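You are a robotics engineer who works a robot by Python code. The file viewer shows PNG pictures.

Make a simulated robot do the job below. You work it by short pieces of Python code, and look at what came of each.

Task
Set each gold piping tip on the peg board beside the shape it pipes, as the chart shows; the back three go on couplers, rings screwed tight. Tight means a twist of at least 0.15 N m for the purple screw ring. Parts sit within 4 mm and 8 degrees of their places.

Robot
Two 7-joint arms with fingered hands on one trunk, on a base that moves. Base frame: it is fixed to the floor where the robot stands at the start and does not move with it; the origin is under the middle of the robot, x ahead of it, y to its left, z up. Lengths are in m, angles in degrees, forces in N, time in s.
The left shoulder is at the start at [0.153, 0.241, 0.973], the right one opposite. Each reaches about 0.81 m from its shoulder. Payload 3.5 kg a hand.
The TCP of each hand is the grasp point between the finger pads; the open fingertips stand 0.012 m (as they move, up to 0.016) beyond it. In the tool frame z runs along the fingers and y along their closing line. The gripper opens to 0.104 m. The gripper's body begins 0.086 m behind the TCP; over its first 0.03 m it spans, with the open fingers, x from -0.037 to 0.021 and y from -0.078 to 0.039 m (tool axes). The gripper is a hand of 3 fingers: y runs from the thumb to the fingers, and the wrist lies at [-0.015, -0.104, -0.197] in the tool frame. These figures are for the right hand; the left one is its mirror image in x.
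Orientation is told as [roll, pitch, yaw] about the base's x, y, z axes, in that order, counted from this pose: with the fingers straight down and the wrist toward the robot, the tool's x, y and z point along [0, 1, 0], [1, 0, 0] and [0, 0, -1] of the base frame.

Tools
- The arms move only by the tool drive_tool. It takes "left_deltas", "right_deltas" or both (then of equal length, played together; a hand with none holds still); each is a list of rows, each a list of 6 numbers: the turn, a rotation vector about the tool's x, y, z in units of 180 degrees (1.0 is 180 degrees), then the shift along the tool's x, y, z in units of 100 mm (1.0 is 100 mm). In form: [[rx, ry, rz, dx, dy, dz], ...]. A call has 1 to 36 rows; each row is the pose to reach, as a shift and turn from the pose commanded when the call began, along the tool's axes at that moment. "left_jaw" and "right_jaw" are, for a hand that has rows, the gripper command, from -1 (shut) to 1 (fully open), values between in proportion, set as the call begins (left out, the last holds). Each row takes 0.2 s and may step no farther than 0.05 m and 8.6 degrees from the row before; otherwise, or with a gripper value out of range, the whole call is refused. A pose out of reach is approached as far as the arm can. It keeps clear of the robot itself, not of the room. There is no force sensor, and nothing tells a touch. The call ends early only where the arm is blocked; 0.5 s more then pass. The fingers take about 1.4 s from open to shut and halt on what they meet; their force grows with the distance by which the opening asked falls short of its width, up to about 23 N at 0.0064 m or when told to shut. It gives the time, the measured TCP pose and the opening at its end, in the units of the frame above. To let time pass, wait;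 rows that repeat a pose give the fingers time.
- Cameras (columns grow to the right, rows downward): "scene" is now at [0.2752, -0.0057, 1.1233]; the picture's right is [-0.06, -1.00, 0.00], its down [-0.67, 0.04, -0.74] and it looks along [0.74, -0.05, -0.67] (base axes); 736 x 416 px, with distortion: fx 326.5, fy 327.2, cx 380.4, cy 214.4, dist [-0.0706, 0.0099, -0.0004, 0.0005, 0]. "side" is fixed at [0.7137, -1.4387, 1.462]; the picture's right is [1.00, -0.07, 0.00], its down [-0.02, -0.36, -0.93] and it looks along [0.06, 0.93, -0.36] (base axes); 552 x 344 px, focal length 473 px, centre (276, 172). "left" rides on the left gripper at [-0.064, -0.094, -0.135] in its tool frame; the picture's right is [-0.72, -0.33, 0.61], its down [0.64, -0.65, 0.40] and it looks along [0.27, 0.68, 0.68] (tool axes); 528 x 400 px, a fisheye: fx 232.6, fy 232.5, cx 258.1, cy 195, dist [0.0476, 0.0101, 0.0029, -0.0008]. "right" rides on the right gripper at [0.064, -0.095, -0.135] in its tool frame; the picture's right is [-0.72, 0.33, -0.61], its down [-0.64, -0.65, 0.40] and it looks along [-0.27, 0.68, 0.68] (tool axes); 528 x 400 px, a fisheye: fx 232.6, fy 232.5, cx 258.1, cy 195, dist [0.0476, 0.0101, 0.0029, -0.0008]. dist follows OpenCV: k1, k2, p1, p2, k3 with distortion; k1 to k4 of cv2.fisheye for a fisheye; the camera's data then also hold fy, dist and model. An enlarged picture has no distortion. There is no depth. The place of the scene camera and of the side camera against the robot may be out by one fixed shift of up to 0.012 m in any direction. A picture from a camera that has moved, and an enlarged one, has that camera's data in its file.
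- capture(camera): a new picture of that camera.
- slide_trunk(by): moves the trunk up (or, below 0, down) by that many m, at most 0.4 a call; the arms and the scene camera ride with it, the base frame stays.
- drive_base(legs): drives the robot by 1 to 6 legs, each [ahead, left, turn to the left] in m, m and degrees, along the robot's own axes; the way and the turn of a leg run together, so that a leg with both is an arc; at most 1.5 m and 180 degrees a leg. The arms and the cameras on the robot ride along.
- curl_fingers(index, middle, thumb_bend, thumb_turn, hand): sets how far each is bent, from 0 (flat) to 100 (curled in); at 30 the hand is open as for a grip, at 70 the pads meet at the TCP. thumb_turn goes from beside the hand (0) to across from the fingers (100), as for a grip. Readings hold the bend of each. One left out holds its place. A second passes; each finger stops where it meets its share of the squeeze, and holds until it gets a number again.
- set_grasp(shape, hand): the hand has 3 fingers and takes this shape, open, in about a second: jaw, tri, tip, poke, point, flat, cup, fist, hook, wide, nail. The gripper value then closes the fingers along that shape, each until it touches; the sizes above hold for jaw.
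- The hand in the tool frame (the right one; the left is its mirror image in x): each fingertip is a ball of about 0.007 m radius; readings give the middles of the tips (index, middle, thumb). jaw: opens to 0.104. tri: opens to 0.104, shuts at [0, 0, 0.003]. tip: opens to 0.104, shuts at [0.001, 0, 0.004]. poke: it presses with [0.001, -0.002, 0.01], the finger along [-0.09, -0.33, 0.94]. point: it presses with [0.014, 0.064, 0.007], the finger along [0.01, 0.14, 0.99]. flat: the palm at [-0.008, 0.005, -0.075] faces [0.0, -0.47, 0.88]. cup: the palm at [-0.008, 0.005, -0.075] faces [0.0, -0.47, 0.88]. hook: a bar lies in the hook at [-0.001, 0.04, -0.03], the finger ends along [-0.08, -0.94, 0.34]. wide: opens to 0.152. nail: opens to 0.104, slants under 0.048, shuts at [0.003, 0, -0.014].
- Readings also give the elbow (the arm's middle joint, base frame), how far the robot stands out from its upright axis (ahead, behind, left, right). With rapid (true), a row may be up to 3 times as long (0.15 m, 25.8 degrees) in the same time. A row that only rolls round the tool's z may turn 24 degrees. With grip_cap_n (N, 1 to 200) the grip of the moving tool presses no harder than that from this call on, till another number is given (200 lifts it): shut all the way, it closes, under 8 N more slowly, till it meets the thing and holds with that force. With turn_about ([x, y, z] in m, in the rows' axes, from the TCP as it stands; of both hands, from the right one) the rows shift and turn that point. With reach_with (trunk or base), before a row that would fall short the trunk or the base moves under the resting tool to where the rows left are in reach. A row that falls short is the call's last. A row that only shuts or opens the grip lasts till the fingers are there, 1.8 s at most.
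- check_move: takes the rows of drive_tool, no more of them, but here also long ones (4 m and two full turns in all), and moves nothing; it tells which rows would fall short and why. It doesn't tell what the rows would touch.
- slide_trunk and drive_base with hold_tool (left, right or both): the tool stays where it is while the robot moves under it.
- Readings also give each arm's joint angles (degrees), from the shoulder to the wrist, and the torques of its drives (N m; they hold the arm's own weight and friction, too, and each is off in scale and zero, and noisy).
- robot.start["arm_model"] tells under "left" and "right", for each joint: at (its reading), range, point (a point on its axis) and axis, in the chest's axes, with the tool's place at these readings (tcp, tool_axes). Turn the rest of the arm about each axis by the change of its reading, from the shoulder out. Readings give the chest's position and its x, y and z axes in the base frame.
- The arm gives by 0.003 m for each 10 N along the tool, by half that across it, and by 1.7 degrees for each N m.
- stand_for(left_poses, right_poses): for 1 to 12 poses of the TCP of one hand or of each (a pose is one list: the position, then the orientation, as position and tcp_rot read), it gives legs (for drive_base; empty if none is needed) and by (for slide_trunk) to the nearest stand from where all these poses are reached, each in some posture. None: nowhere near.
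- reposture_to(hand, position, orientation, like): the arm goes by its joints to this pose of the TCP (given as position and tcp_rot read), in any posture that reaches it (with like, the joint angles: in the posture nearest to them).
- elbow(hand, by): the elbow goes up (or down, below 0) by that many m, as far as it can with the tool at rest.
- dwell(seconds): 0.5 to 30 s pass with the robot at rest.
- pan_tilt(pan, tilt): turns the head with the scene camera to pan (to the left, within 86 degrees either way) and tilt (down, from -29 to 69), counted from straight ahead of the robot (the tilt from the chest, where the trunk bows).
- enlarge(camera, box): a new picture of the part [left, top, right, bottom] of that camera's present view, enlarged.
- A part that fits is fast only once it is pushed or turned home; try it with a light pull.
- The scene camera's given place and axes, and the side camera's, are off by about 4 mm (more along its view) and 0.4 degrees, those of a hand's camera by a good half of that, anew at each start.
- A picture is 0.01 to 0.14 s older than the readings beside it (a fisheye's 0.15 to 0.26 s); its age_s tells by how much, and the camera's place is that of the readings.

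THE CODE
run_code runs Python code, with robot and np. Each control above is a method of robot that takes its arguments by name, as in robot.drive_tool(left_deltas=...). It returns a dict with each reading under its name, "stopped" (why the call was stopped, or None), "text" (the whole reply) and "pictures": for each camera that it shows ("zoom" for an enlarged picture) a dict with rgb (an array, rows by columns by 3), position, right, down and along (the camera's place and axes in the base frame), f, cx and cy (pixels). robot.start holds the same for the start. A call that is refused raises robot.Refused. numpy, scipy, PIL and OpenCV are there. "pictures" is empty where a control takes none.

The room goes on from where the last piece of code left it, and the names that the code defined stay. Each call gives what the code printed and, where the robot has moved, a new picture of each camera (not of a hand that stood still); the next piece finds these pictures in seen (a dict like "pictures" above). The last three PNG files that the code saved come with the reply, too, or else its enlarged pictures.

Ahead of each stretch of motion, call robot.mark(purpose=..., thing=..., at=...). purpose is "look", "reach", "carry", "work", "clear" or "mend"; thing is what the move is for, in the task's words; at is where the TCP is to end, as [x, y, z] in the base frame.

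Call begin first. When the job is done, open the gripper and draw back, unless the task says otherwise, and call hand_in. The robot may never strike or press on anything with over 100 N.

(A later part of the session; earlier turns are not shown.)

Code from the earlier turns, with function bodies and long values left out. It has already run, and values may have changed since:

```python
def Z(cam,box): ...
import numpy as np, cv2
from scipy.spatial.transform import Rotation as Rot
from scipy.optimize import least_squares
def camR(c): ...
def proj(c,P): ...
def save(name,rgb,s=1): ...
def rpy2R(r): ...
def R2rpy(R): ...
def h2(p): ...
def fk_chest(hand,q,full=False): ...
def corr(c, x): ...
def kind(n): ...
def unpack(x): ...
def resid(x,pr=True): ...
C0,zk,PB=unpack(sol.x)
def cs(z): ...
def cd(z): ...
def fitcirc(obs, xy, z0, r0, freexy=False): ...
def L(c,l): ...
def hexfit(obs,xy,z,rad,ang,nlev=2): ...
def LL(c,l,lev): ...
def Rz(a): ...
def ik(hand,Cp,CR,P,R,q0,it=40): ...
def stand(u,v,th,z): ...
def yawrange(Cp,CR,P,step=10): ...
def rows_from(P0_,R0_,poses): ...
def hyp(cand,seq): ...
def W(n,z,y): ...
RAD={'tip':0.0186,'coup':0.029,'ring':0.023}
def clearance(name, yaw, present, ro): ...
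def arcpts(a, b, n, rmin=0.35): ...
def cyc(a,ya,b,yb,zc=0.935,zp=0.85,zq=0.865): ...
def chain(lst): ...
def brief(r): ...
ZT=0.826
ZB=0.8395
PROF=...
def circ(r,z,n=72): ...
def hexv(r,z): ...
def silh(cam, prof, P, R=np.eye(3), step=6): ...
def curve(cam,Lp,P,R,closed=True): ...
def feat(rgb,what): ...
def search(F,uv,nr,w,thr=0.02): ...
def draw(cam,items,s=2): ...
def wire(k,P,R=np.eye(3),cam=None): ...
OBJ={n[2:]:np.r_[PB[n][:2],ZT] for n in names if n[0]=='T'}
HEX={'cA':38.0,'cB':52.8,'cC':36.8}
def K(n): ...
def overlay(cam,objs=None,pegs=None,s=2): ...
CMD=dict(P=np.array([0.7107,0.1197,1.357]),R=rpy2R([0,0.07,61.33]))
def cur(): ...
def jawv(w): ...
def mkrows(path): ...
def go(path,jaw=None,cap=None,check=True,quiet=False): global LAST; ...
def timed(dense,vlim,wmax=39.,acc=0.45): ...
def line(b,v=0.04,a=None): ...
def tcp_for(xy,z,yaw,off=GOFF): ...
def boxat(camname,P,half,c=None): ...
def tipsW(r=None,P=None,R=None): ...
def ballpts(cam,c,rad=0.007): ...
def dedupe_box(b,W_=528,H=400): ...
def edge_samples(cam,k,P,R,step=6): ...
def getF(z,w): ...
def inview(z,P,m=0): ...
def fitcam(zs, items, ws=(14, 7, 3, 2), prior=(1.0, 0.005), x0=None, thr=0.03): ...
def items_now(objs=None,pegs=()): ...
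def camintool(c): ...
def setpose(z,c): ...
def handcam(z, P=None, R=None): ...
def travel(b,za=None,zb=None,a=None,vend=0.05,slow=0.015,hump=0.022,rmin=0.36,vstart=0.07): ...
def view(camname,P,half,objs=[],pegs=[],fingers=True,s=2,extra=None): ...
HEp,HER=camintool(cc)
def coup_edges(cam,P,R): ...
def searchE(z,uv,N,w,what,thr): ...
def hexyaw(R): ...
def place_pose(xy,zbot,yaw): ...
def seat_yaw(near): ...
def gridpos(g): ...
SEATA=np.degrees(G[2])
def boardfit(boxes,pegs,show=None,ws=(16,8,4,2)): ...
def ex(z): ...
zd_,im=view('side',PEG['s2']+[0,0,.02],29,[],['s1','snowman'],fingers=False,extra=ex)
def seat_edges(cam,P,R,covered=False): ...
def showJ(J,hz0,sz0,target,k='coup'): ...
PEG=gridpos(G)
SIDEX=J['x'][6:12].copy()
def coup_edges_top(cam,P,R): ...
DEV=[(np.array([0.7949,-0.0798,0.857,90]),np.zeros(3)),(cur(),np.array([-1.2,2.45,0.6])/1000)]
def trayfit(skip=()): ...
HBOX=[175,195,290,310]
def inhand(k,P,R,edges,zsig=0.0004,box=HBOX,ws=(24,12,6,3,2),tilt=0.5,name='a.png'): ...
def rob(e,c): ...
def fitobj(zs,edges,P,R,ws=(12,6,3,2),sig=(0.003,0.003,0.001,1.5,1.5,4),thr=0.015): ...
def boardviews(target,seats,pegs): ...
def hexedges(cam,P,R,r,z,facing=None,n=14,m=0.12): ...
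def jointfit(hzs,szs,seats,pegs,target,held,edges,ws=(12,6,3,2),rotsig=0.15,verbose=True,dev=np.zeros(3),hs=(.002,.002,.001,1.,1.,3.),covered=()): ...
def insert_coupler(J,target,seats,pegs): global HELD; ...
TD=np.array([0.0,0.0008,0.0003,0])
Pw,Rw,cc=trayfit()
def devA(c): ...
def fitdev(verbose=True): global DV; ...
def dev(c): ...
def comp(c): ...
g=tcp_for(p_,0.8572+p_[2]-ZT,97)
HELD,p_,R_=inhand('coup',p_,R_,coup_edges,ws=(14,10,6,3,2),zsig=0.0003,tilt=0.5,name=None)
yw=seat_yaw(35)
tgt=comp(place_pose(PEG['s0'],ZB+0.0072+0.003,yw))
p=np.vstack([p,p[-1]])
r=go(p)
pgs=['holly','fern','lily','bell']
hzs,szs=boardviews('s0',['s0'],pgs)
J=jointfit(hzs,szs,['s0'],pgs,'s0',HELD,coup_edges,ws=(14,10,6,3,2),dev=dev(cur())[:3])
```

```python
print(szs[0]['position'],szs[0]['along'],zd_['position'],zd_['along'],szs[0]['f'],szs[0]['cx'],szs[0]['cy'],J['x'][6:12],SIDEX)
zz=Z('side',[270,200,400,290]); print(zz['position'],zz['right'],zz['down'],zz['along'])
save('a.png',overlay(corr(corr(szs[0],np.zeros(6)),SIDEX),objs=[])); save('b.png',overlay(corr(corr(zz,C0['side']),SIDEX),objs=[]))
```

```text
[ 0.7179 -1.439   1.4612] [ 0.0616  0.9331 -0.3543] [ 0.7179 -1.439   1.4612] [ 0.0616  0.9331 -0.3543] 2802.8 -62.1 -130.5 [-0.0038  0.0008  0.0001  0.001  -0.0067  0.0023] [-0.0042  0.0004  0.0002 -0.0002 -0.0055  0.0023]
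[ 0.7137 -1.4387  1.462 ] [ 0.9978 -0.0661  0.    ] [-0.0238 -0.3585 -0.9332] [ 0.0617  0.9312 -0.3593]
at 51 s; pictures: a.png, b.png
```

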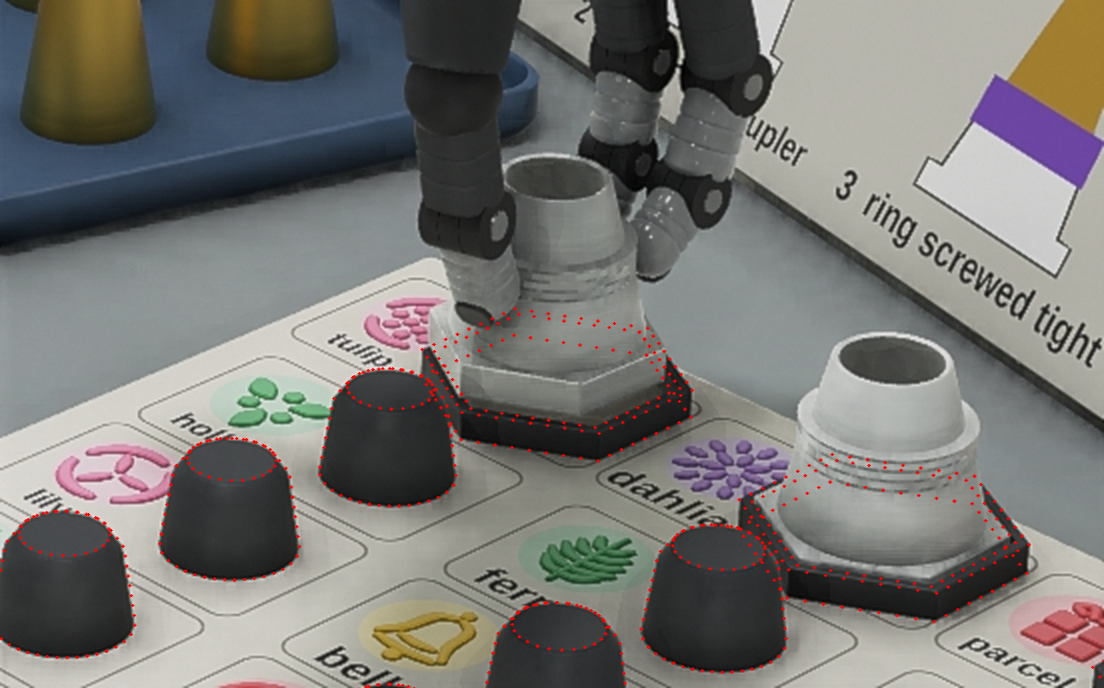

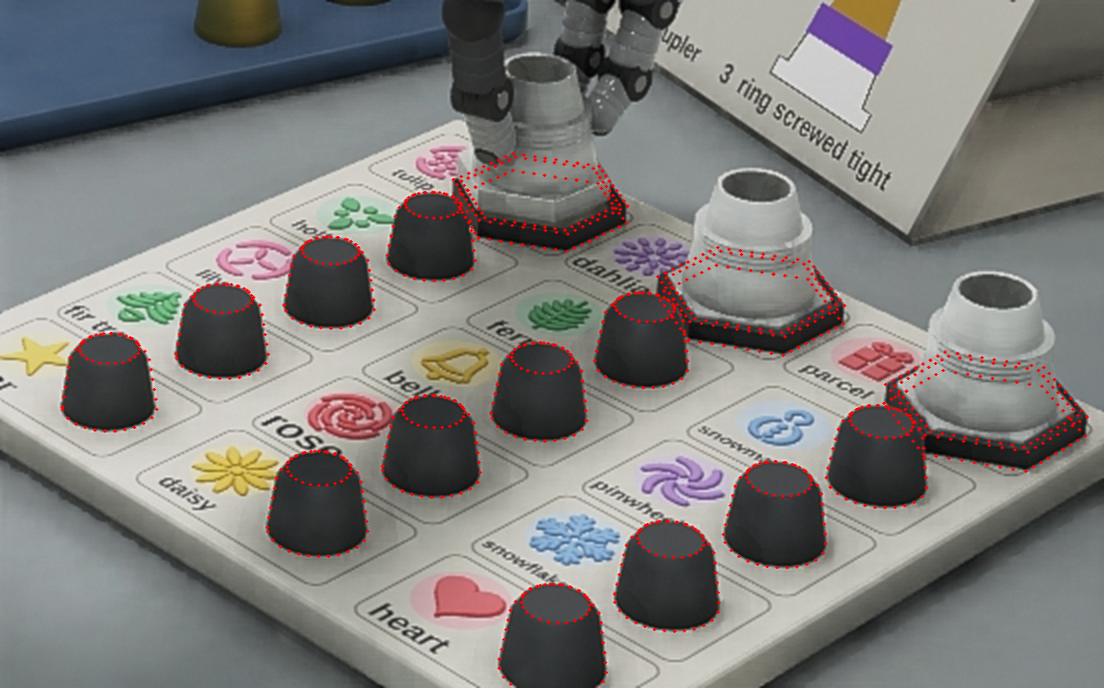

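```python
c=corr(szs[0],SIDEX)
for n in ['holly','lily','fern']:
    Lp,N=silh(c,PROF['peg'],PEG[n],Rz(SEATA),7); uv=proj(c,Lp@Rz(SEATA).T+PEG[n]); t,ok=searchE(szs[0],uv,N,6,'dark',0.03); print(n,len(ok),ok.sum(),np.round(((t-uv)*N).sum(1)[ok],1))
xs,n,e=fitcam([corr(zz,C0['side'])],items_now([],list(PEG)),ws=(3,2,2),x0=SIDEX,prior=(0.3,0.006)); print(xs,n,e)
```

```text
holly 32 30 [ 0.5  0.   0.2 -0.2  0.  -0.2  0.  -0.3 -0.5 -1.  -1.  -1.  -1.  -1.5 -2.   0.  -0.8 -0.5 -0.5 -0.2  0.3  0.5  0.3  0.5  0.5  0.3  0.8  0.2  0.2  0.5]
lily 33 33 [ 0.5  0.5  0.   0.2  0.5  0.   0.3  0.3 -0.5 -0.7  1.2 -1.  -0.8 -0.7 -0.5 -0.5 -0.8 -0.5 -0.5 -0.5 -0.5 -0.3  0.   0.3 -0.3  0.3  0.5  0.5  0.2  0.   0.3
  0.3  0.5]
fern 35 28 [-0.2  0.   0.2 -0.5  0.   0.   0.   0.3  0.5  0.3  0.   0.3  0.2  0.2  0.3 -0.2 -0.5 -0.3 -0.5  0.  -0.5  0.   0.   0.  -0.8  2.5 -0.5 -1.7]
[-0.0032  0.0004  0.0013  0.0005 -0.0039  0.0046] 463 0.24895743434919448
at 51 s; pictures: none, as the robot has not moved
```

```python
SIDEX=xs
def jointfit(hzs,szs,seats,pegs,target,held,edges,ws=(12,6,3,2),rotsig=0.15,verbose=True,dev=np.zeros(3),hs=(.002,.002,.0007,1.,1.,3.),covered=(),lag=0.0015):
    x=np.zeros(13); x[3:6]=camR(hzs[0])@dev; x[6:9]=dev
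    x0=x.copy(); P0_=CMD['P']+CMD['R']@held[0]; R0h=CMD['R']@held[1]; Rs=Rz(SEATA); pg=PEG; Rc=camR(hzs[0])
    sc_=[corr(z,SIDEX) for z in szs]
    def model(x,ci): return P0_+x[6:9]+[0,0,x[12]*ci],Rot.from_rotvec(x[9:12]).as_matrix()@R0h
    def pri(x):
        d=x-x0; rel=d[6:9]-Rc.T@d[3:6]-np.cross(Rc.T@d[:3],P0_-hzs[0]['position'])
        return 3*np.r_[d[:3]/np.radians(rotsig),d[3:6]/.003,rel/np.array(hs[:3]),d[9:12]/np.radians(hs[3:]),d[12]/lag]
    for w in ws:
        M=[]
        for ci,zl in enumerate((hzs,szs)):
            p,Rr=model(x,ci)
            for zi,z in enumerate(zl):
                c=corr(z,x[:6]) if ci==0 else sc_[zi]; ww=w if ci==0 else min(w,7)
                for n in (list(seats)+list(pegs) if ci==0 else []):
                    if not inview(c,pg[n],-60): continue
                    E=seat_edges(c,pg[n],Rs,n==target or n in covered) if n in seats else [(*silh(c,PROF['peg'],pg[n],Rs,7),'dark')]
                    for Lp,N,what in E:
                        if not len(Lp): continue
                        t,ok=searchE(z,proj(c,Lp@Rs.T+pg[n]),N,ww+1,what,0.03)
                        if ok.any(): M.append((ci,z,n,Lp[ok]@Rs.T+pg[n],t[ok],N[ok]))
                if zi==0 and not(ci==1 and w>10):
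                    for Lp,N,what in edges(c,p,Rr):
                        if not len(Lp) or (what=='any' and w>6): continue
                        t,ok=searchE(z,proj(c,Lp@Rr.T+p),N,min(ww,12)+1,what,0.015)
                        if ok.any(): M.append((ci,z if ci==0 else c,None,Lp[ok],t[ok],N[ok]))
        def f(x):
            ms=[model(x,0),model(x,1)]; out=[]; cc={}
            for ci,z,n,Lp,t,N in M:
                if id(z) not in cc: cc[id(z)]=corr(z,x[:6]) if ci==0 else z
                Wp=Lp@ms[ci][1].T+ms[ci][0] if n is None else Lp
                out.append(rob(((proj(cc[id(z)],Wp)-t)*N).sum(1),max(w/4,0.8))*(0.5 if n in pegs else 1))
            return np.concatenate(out+[pri(x)])
        s=least_squares(f,x,x_scale=1e-3); x=s.x
    p,Rr=model(x,1); cc=corr(hzs[0],x[:6]); Rw=camR(cc).T@HER; Pw=cc['position']-Rw@HEp+[0,0,x[12]]
    if verbose:
        print('hand true-cmd mm',np.round((Pw-CMD['P'])*1000,2),'deg',np.round(np.degrees(Rot.from_matrix(Rw@CMD['R'].T).as_rotvec()),2),'lag',round(x[12]*1000,2),'n',len(s.fun),'med',round(float(np.median(np.abs(s.fun))),2))
        print('held - target mm',np.round((p-pg[target])*1000,2),'yaw',round((hexyaw(Rr)-SEATA+30)%60-30,2),'tilt',np.round(np.degrees(Rr[:2,2]),2))
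    return dict(x=x,pg=pg,p=p,R=Rr,Pw=Pw,Rw=Rw)
def showJ(J,hz0,sz0,target,k='coup',s=2):
    for nm,z,xx,dz in (('a.png',hz0,J['x'][:6],-J['x'][12]),('b.png',sz0,SIDEX,0)):
        c=corr(z,xx); save(nm,draw(c,[(wire(k,J['p']+[0,0,dz],J['R'],c),(0,255,255)),(wire(kind('P_'+target),J['pg'][target],Rz(SEATA),c),(255,0,0))],s))
J=jointfit(hzs,szs,['s0'],pgs,'s0',HELD,coup_edges,ws=(14,10,6,3,2),dev=dev(cur())[:3]); showJ(J,hzs[0],szs[0],'s0')
```

```text
hand true-cmd mm [-1.29  1.22 -0.71] deg [-0.06 -0.04 -0.01] lag -3.58 n 705 med 0.2
held - target mm [-1.79  0.54  9.33] yaw -1.25 tilt [-0.06 -0.27]
at 51 s; pictures: a.png, b.png
```

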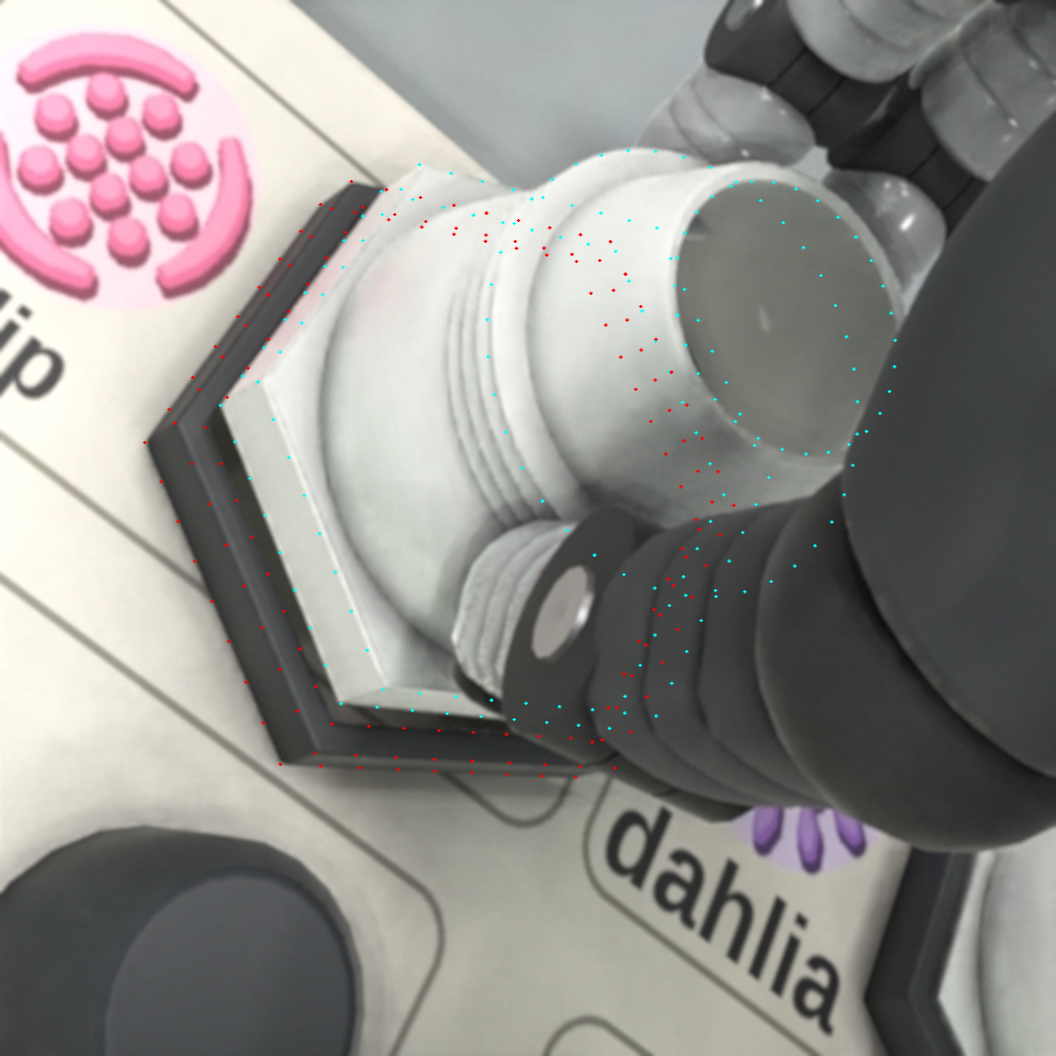

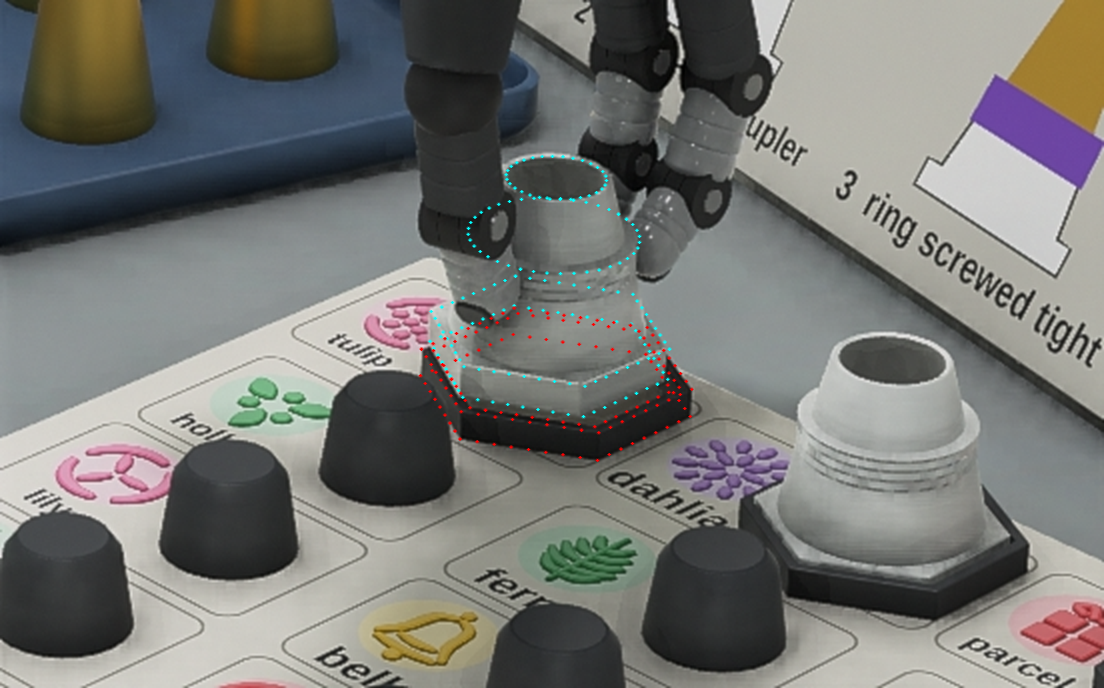

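```python
J['p'][0]-=0.00015
def insert_coupler(J,target,seats,pegs):
    global HELD
    DEV.append((cur(),J['Pw']-CMD['P']))
    HELD=(J['Rw'].T@(J['p']-J['Pw']),J['Rw'].T@J['R']); dv=J['Pw']-CMD['P']
    d=J['p']-PEG[target]; dy=-((hexyaw(J['R'])-SEATA+30)%60-30)*0.9
    a=cur(); zrest=a[2]-d[2]; b=a+[-d[0],-d[1],0,dy]
    def at(h): return np.r_[b[:2],zrest+h,b[3]]
    go([at(d[2]),at(0.0086),at(0.007),at(0.005),at(0.0038),at(0.0035),at(0.0035)])
    hzs,szs=boardviews(target,seats,pegs)
    J2=jointfit(hzs,szs,seats,pegs,target,HELD,coup_edges_top,ws=(10,6,3,2),dev=dv,hs=(.001,.001,.002,1,1,2),lag=0.0005); showJ(J2,hzs[0],szs[0],target)
    d2=J2['p']-PEG[target]
    if d2[2]<0.0045 and np.abs(J2['R'][:2,2]).max()<0.04:
        a=cur(); go([a+[0,0,-d2[2]*0.6,0],a+[0,0,-d2[2]-0.0003,0]]); print('seated')
    return J2
J=insert_coupler(J,'s0',['s0'],pgs)
```

```text
t 52.2 n 7 stop None cmd [ 0.9609 -0.2568  0.8743 40.7421] err mm [ 1.2 -0.7 -1. ] deg [ 0.08  0.07 -0.04] open 0.0288 elbow [0.7137, -0.4822, 1.2245] q [  97  118 -125  101   73  -20   14]
hand true-cmd mm [-1.53  1.06 -1.07] deg [-0.01 -0.03 -0.21] lag -0.43 n 620 med 0.23
held - target mm [ 0.25 -0.12  2.84] yaw -0.8 tilt [-0.1  -0.09]
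t 52.9 n 2 stop None cmd [ 0.9609 -0.2568  0.8712 40.7421] err mm [ 1.1 -1.2 -1. ] deg [ 0.08  0.07 -0.04] open 0.0288 elbow [0.7143, -0.4836, 1.2248] q [  97  118 -126  100   72  -20   14]
seated
at 53 s; pictures: scene, right, side, a.png, b.png
```

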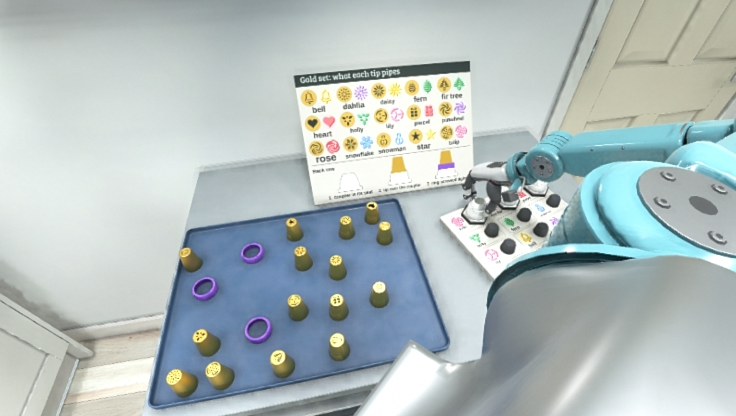

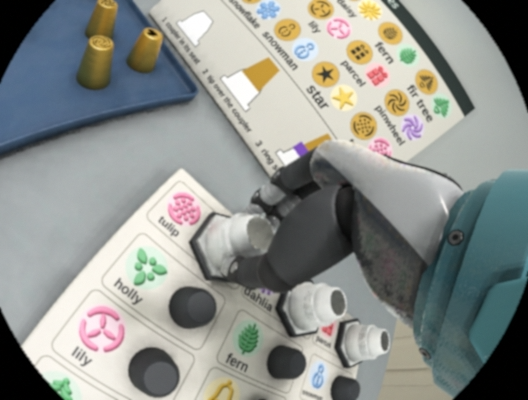

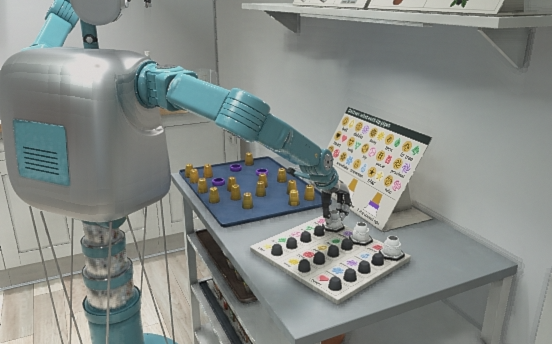

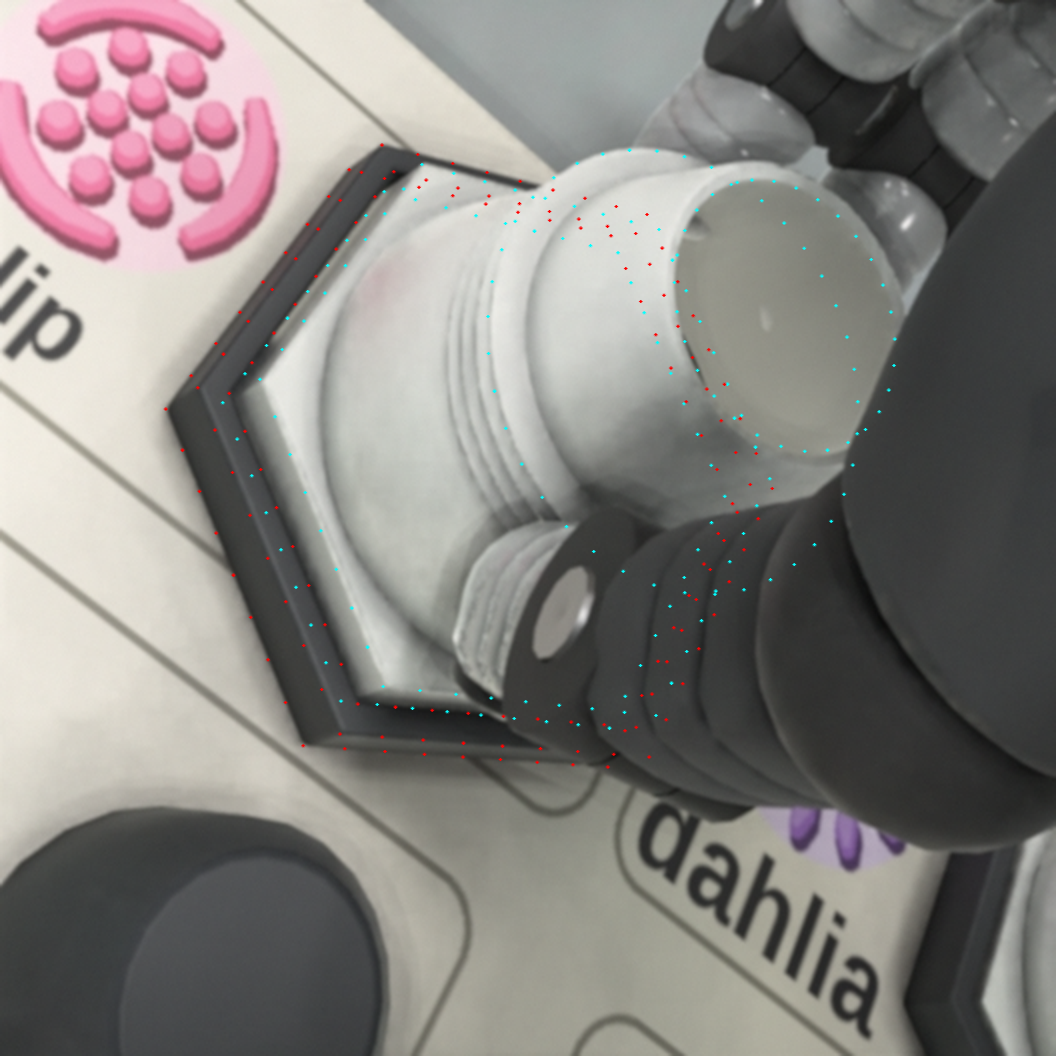

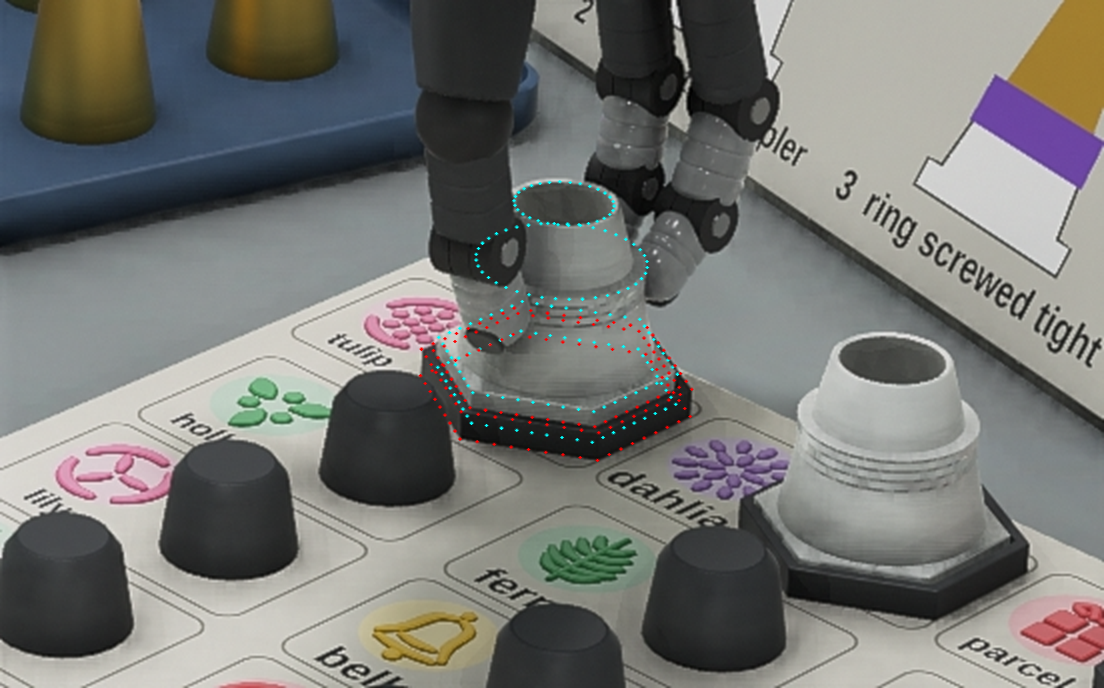

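```python
DEV[-1]=(cur(),J['Pw']-CMD['P']); DEV[3]=(DEV[3][0],np.array([-1.3,1.9,-0.3])/1000); fitdev()
def tip_edges(cam,P,R):
    Lp,N=silh(cam,PROF['tip'],P,R,6); return [(Lp,N,'gold')]
ZG=0.0275; WT=0.050
def reach_tip(n,yaw,za):
    g=comp(tcp_for(OBJ[n],ZT+ZG,yaw))
    p=travel(g,za=za,zb=0.888,hump=0.014); p=np.vstack([p,p[-1]])
    robot.mark(purpose='reach',thing=NAME.get(n,n)+' tip',at=list(map(float,g[:3])))
    r=go(p)
    h,p_,R_=inhand('tip',OBJ[n]-dev(g)[:3],np.eye(3),tip_edges,ws=(24,14,8,4,2),zsig=0.001,tilt=0.15,name='s.png')
    return h,p_
NAME={'fir':'fir tree'}
robot.mark(purpose='clear',thing='coupler in the tulip seat',at=list(map(float,cur()[:3]+[0,0,0.04])))
r=go([cur()],jaw=jawv(0.052))
h,p_=reach_tip('parcel',148,0.903)
```

```text
DV [ -2.23   0.14   0.29 -10.08   4.31   0.45  -1.58  -1.17  -2.66   1.75  -1.93] 
res [[0.4, 0.0, -0.2], [0.2, -0.3, -0.2], [-0.1, 0.5, 0.2], [0.3, 0.3, -1.0], [-0.3, -0.5, -0.3], [-0.6, -0.1, 1.5]]
t 54.2 n 1 stop None cmd [ 0.9609 -0.2568  0.8712 40.7421] err mm [ 1.1 -1.2 -0.8] deg [ 0.14 -0.01 -0.04] open 0.0488 elbow [0.7143, -0.4836, 1.2248] q [  97  118 -126  100   72  -20   14]
t 58.8 n 22 stop None cmd [  0.6802  -0.001    0.8533 148.    ] err mm [ 0.7 -2.   0.4] deg [-0.14 -0.03 -0.  ] open 0.0491 elbow [0.8292, -0.2665, 1.2171] q [  90   69 -124  111  115  -33  -71]
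shift mm [ 0.9  -1.75 -0.39] deg [ 0.   -0.    1.84] (29, 0.28) in tool mm [-0.5  -1.4  27.89]
at 59 s; pictures: scene, right, side, s.png
```

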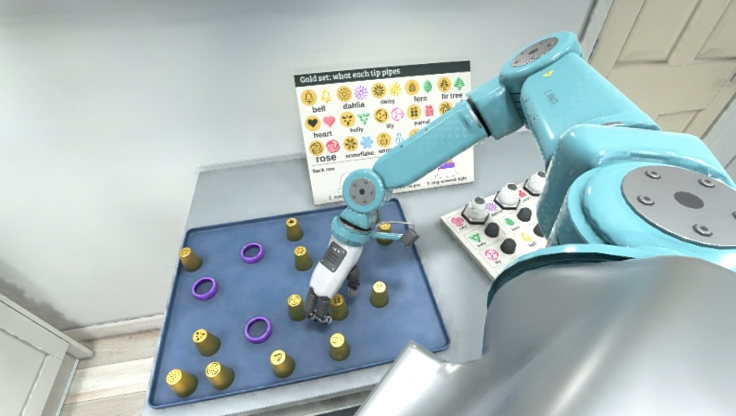

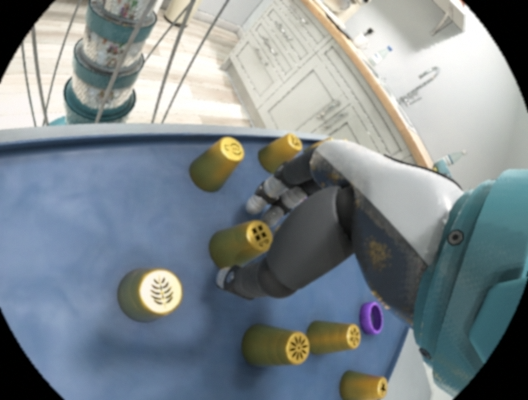

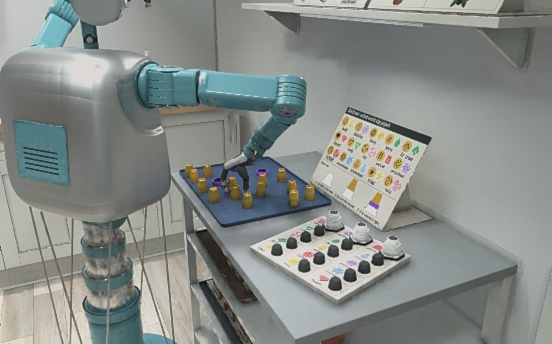

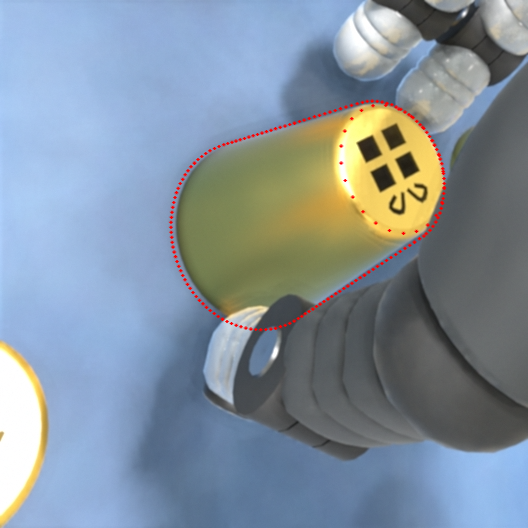

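```python
r=go([cur()],jaw=-1,cap=9); brief(r)
HELD,p_,R_=inhand('tip',p_,np.eye(3),tip_edges,ws=(20,14,8,6,4,2),zsig=0.001,tilt=0.5,name='a.png')
Pw,Rw,cc=trayfit(skip=['parcel'])
zd_,im=view('scene',OBJ['parcel']+[0,0,.03],35,['parcel']); save('b.png',im)
```

```text
t 60.6 n 1 stop None cmd [  0.6802  -0.001    0.8533 148.    ] err mm [ 0.6 -2.1  0.7] deg [-0.14 -0.03 -0.1 ] open 0.0224 elbow [0.8292, -0.2665, 1.2171] q [  90   69 -124  111  115  -33  -71]
t 60.6 stopped None pos [0.6808, -0.0031, 0.854] rot [0.1, 0.1, 147.9] open 0.0224 elbow [0.8292, -0.2665, 1.2171] 
 q [90.4, 69.0, -123.6, 111.4, 115.4, -32.6, -70.6] tq [5.88, 0.14, 3.63, 2.07, 0.44, 0.09, -0.04] 
 tips [[0.0062, 0.0181, 0.0044], [-0.0113, 0.019, 0.0045], [0.0001, -0.0193, 0.0032]] chest [0.3069, -0.1488, 1.246] base [0.2918, -0.18, 61.4]
shift mm [-0.1   3.2   1.46] deg [-0.11 -0.29  0.15] (77, 0.4) in tool mm [-3.16  0.37 26.43]
hand true-cmd mm [-0.33 -1.49  0.48] deg [-0.22 -0.11 -0.3 ] 607 0.72 4
at 61 s; pictures: scene, right, side, a.png, b.png
```

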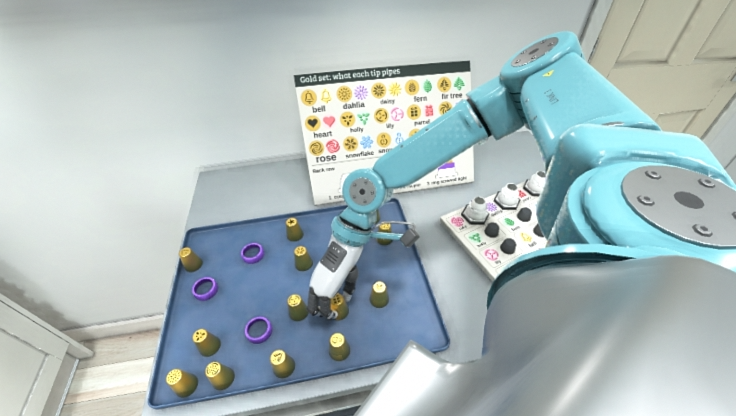

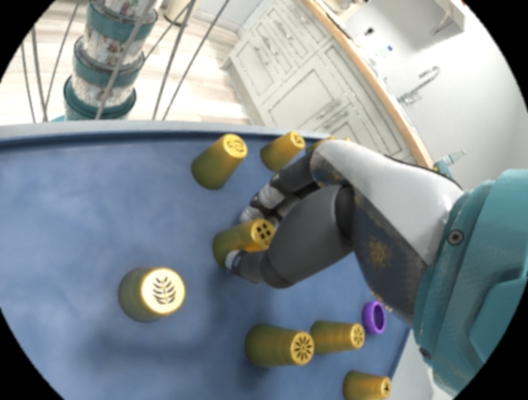

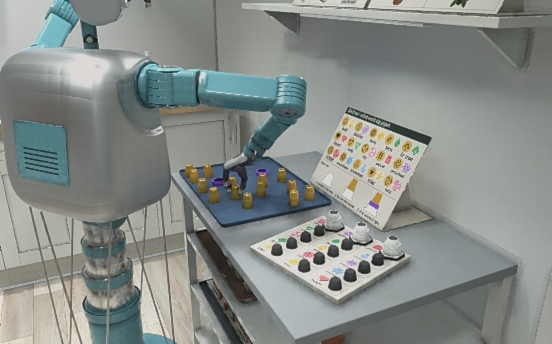

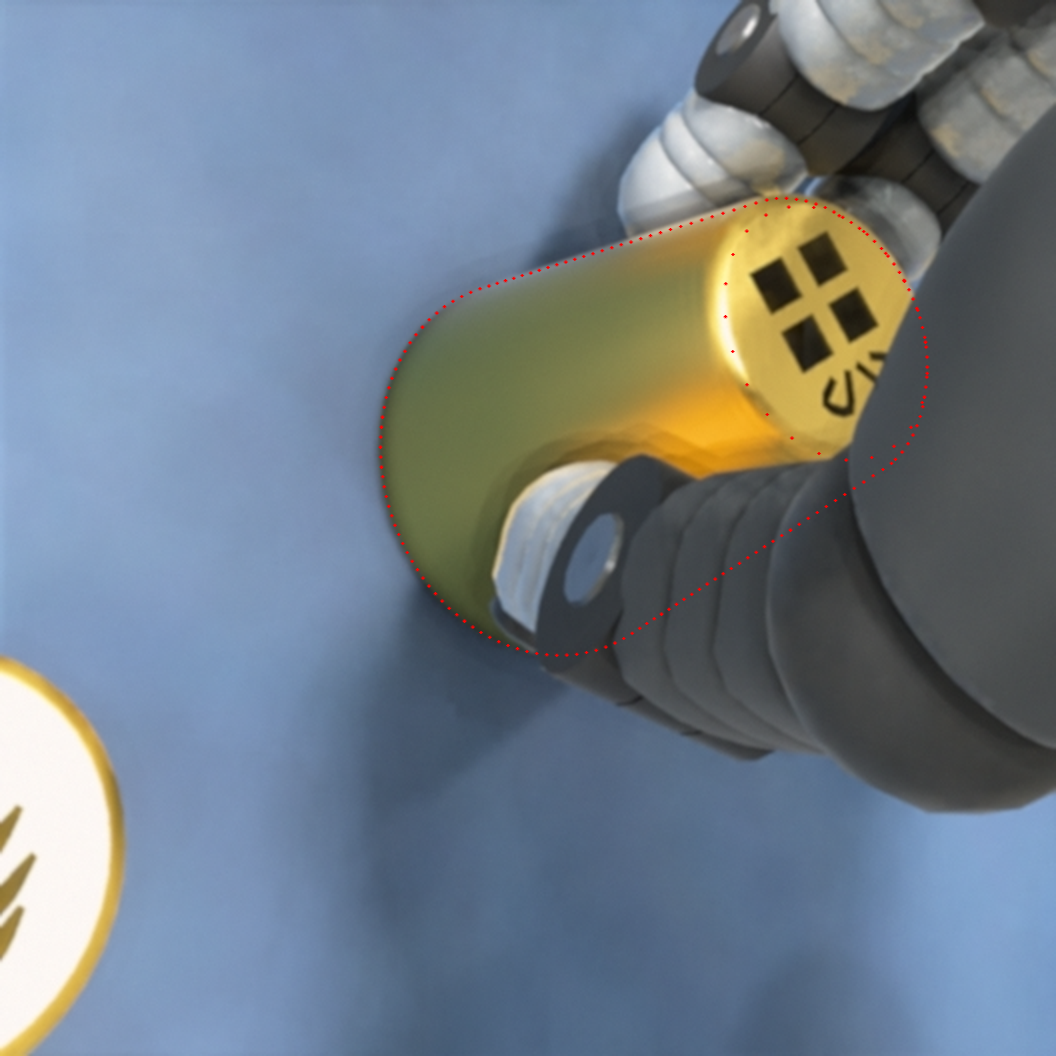

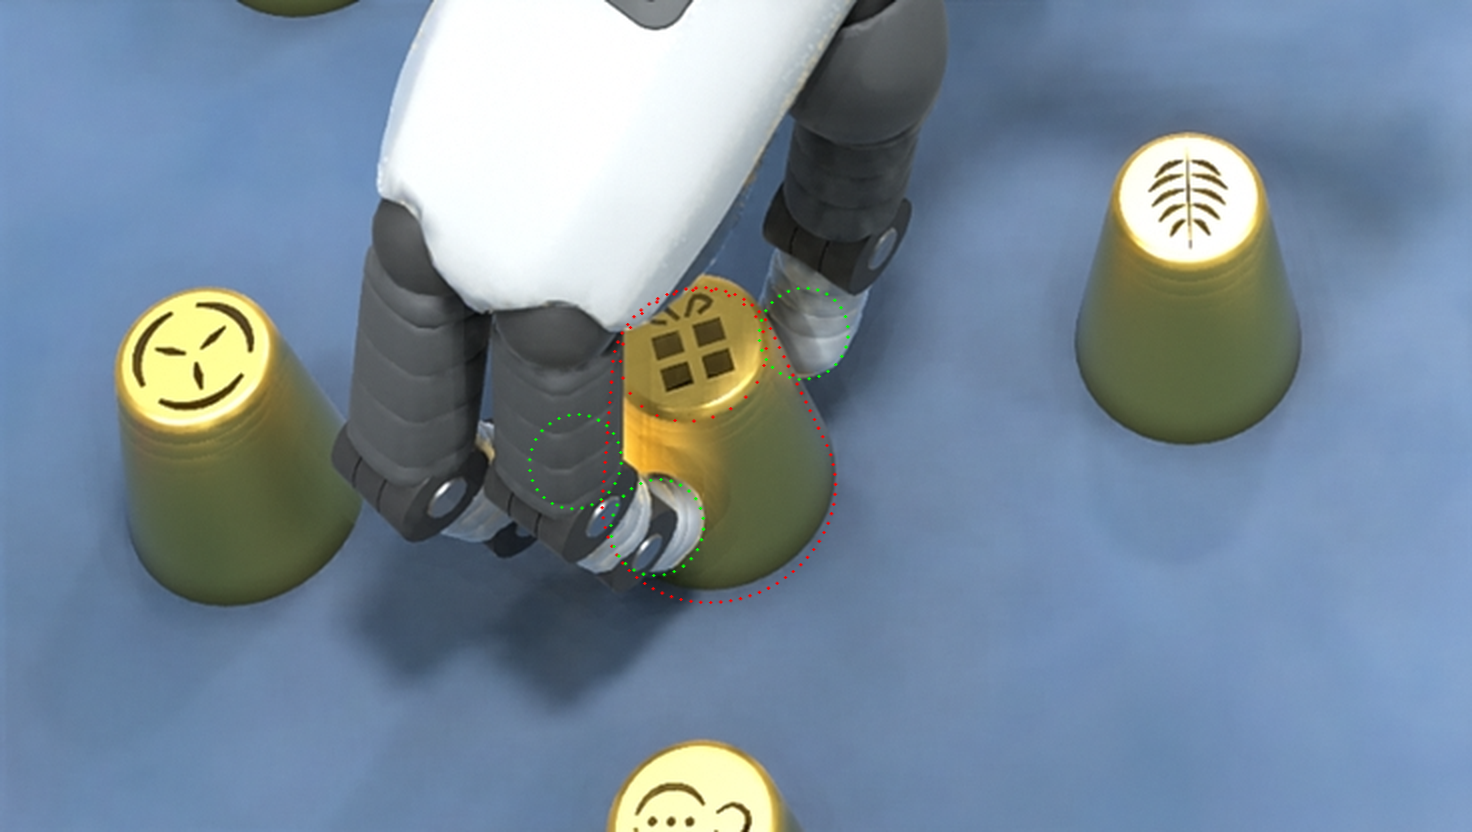

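```python
DEV.append((cur(),Pw-CMD['P'])); fitdev(False)
HELD,p_,R_=inhand('tip',p_+[0,0,-0.001],np.eye(3),tip_edges,ws=(12,8,6,4,2),zsig=0.0001,tilt=0.5,name=None)
del OBJ['parcel']
ZSH=ZB+0.033
tgt=comp(place_pose(PEG['s2'],ZSH+0.008,20)); print(tgt)
p=travel(tgt,za=0.905,zb=0.925,vend=0.035,hump=0.016); print(len(p))
robot.mark(purpose='carry',thing='parcel tip onto its coupler',at=list(map(float,tgt[:3]-[0,0,.008])))
r=go(p)
pgs=['fern','bell','snowman','pinwheel']
hzs,szs=boardviews('s2',['s1','s2'],pgs)
J=jointfit(hzs,szs,['s1','s2'],pgs,'s2',HELD,tip_edges,ws=(24,14,10,6,3,2),dev=dev(cur())[:3]+[0,0,.004],covered=['s1'],hs=(.002,.002,.0005,1.5,1.5,.1),lag=0.004); showJ(J,hzs[0],szs[0],'s2','tip'); print(dev(cur())*1000)
```

```text
shift mm [-0.29  0.51  0.  ] deg [ 0.14 -0.21  0.55] (67, 0.38) in tool mm [-3.44  0.89 27.42]
[ 1.0785 -0.4122  0.9071 20.    ]
24
t 65.7 n 24 stop None cmd [ 1.0785 -0.4122  0.9071 20.    ] err mm [ 2.4 -0.8  1.2] deg [-0.23  0.34  0.1 ] open 0.0225 elbow [0.7298, -0.4679, 1.2169] q [ 103  114 -123   62  115  -31  -23]
hand true-cmd mm [-1.88  2.22  1.11] deg [-0.    0.02 -0.09] lag -4.04 n 590 med 0.23
held - target mm [-1.05 -1.   41.51] yaw 15.11 tilt [0.72 1.28]
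[-1.4607  2.7893  0.784   0.    ]
at 66 s; pictures: scene, right, side, a.png, b.png
```

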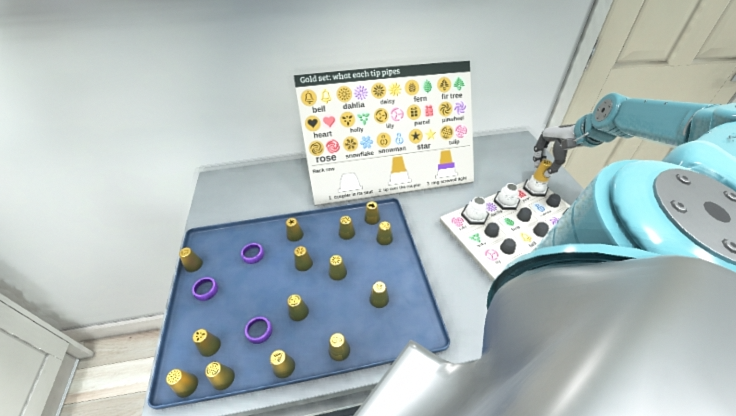

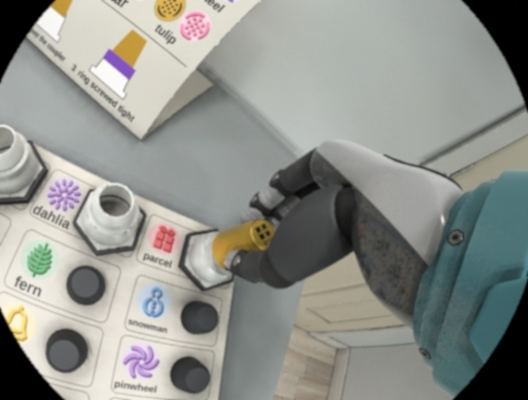

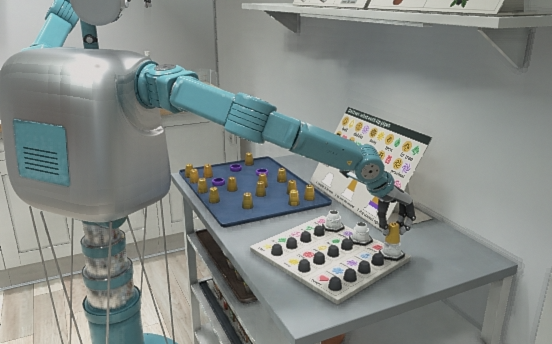

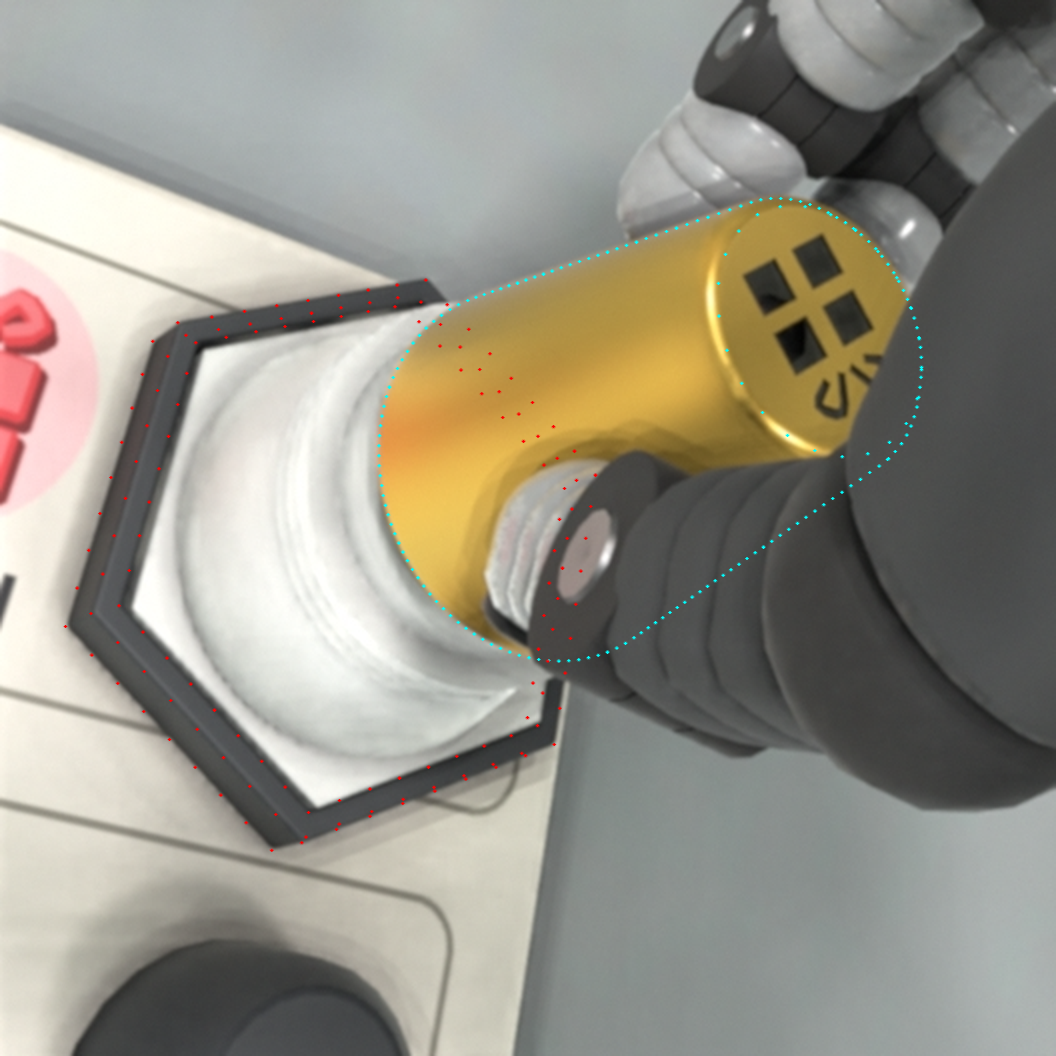

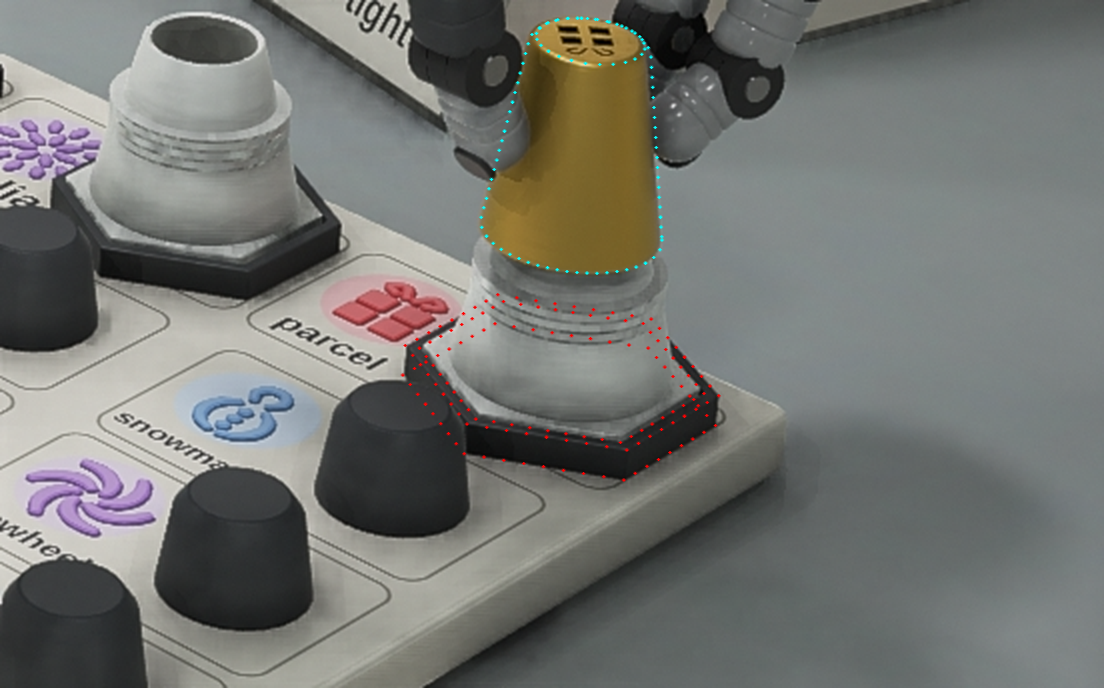

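```python
TOPS={n:(0.0615+0.8 if n not in('s0','s1','s2') else ZB+0.048) for n in PEG}
def pathclear(p,heldbot=None,skip=(),w=0.050):
    # least height of fingertips / held part over things passed
    p=np.vstack([cur(),p]); D=np.vstack([np.linspace(p[i],p[i+1],6) for i in range(len(p)-1)]); worst=(9,None)
    obs=[(n,OBJ[n][:2],ZT+{'tip':.0445,'ring':.015,'coup':.048}[K(n)],RAD[K(n)]) for n in OBJ]+[('P_'+n,PEG[n][:2],TOPS[n],0.0186 if n[1] not in '012' else 0.023) for n in PEG]
    for c in D:
        R=rpy2R([0,0,c[3]]); parts=[(c[:2]+(R@[x,y,0])[:2],0.008,c[2]-0.012) for x,y in((.006,w/2+.007),(-.011,w/2+.007),(0,-w/2-.007))]
        if heldbot: parts.append((c[:2]+(R@[-.002,0,0])[:2],0.0186 if heldbot>0.02 else 0.023,c[2]-heldbot))
        for n,xy,top,rad in obs:
            if n in skip: continue
            for q,rr,zb in parts:
                if np.linalg.norm(q-xy)<rr+rad+0.003 and zb-top<worst[0]: worst=(zb-top,n)
    return round(worst[0]*1000,1),worst[1]
def finish_tip(J,target,zrest):
    DEV.append((cur(),J['Pw']-CMD['P'])); fitdev(False)
    d=J['p']-PEG[target]; a=cur(); h=d[2]+ZB-zrest
    b=a+[-d[0],-d[1],0,0]
    go([(a+b*3)/4+[0,0,-h*0.3,0],b+[0,0,-h*0.75,0],b+[0,0,-h-0.0003,0]],quiet=True)
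GOFF=np.array([-0.002,0.0003,0])
def reach_tip(n,yaw,za,w=0.050,frm=None):
    g=comp(tcp_for(OBJ[n],ZT+ZG,yaw,GOFF))
    p=travel(g,za=za,zb=0.888,hump=0.014); cl=pathclear(p,skip=[n,frm],w=w); print('clear',cl); assert cl[0]>5
    robot.mark(purpose='reach',thing=NAME.get(n,n)+' tip',at=list(map(float,g[:3])))
    r=go(p)
    z=handcam(Z('right',HBOX),P=CMD['P']+dev(g)[:3])
    p_,R_,x,q,M=fitobj([z],tip_edges,OBJ[n]+[0,0,-0.003],np.eye(3),ws=(24,14,8,6,4,2),sig=(.002,.002,.003,.1,.1,.1))
    print('before closing: off mm',np.round(x[:3]*1000,1),q); save('s.png',draw(z,[(wire('tip',p_,R_,z),(255,0,0))],1))
    return x
def grip_tip(n):
    global HELD
    r=go([cur()],jaw=-1,cap=9,quiet=True); dv=dev(cur())[:3]
    HELD,p_,R_=inhand('tip',OBJ[n]-dv,np.eye(3),tip_edges,ws=(24,14,8,6,4,2),zsig=0.0001,tilt=0.5,name='s.png')
    print('open',r['right_opening'],r['right_fingertips']); assert 0.018<r['right_opening']<0.030
    try:
        Pw,Rw,cc=trayfit(skip=[n])
        if np.abs(Pw-CMD['P']-dv).max()<0.003: DEV.append((cur(),Pw-CMD['P'])); fitdev(False)
    except Exception as e: print('no tray fit',e)
    del OBJ[n]
finish_tip(J,'s2',ZSH); TOPS['s2']=ZSH+0.0445
robot.mark(purpose='clear',thing='parcel tip',at=list(map(float,cur()[:3]+[0,0,0.035])))
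r=go([cur()],jaw=jawv(0.050))
x=reach_tip('dahlia',60,0.932,frm='P_s2')
save('b.png',Z('side',[318,200,410,258])['rgb'],2)
```

```text
t 68.1 n 1 stop None cmd [ 1.0796 -0.4112  0.8983 20.    ] err mm [ 1.4 -2.2 -1.2] deg [-0.03  0.09  0.  ] open 0.0473 elbow [0.7345, -0.4662, 1.2113] q [ 106  114 -126   60  116  -30  -24]
clear (np.float64(17.7), 'holly')
t 73.8 n 26 stop None cmd [ 0.5037  0.2195  0.8536 60.    ] err mm [ 3.2 -1.6 -1.7] deg [ 0.04 -0.14 -0.  ] open 0.0473 elbow [0.6942, -0.0135, 1.1482] q [  78   11 -109   99   31  -79  105]
before closing: off mm [ 2.1 -2.2 -0.1] (62, 0.46)
at 74 s; pictures: scene, right, side, s.png, b.png
```

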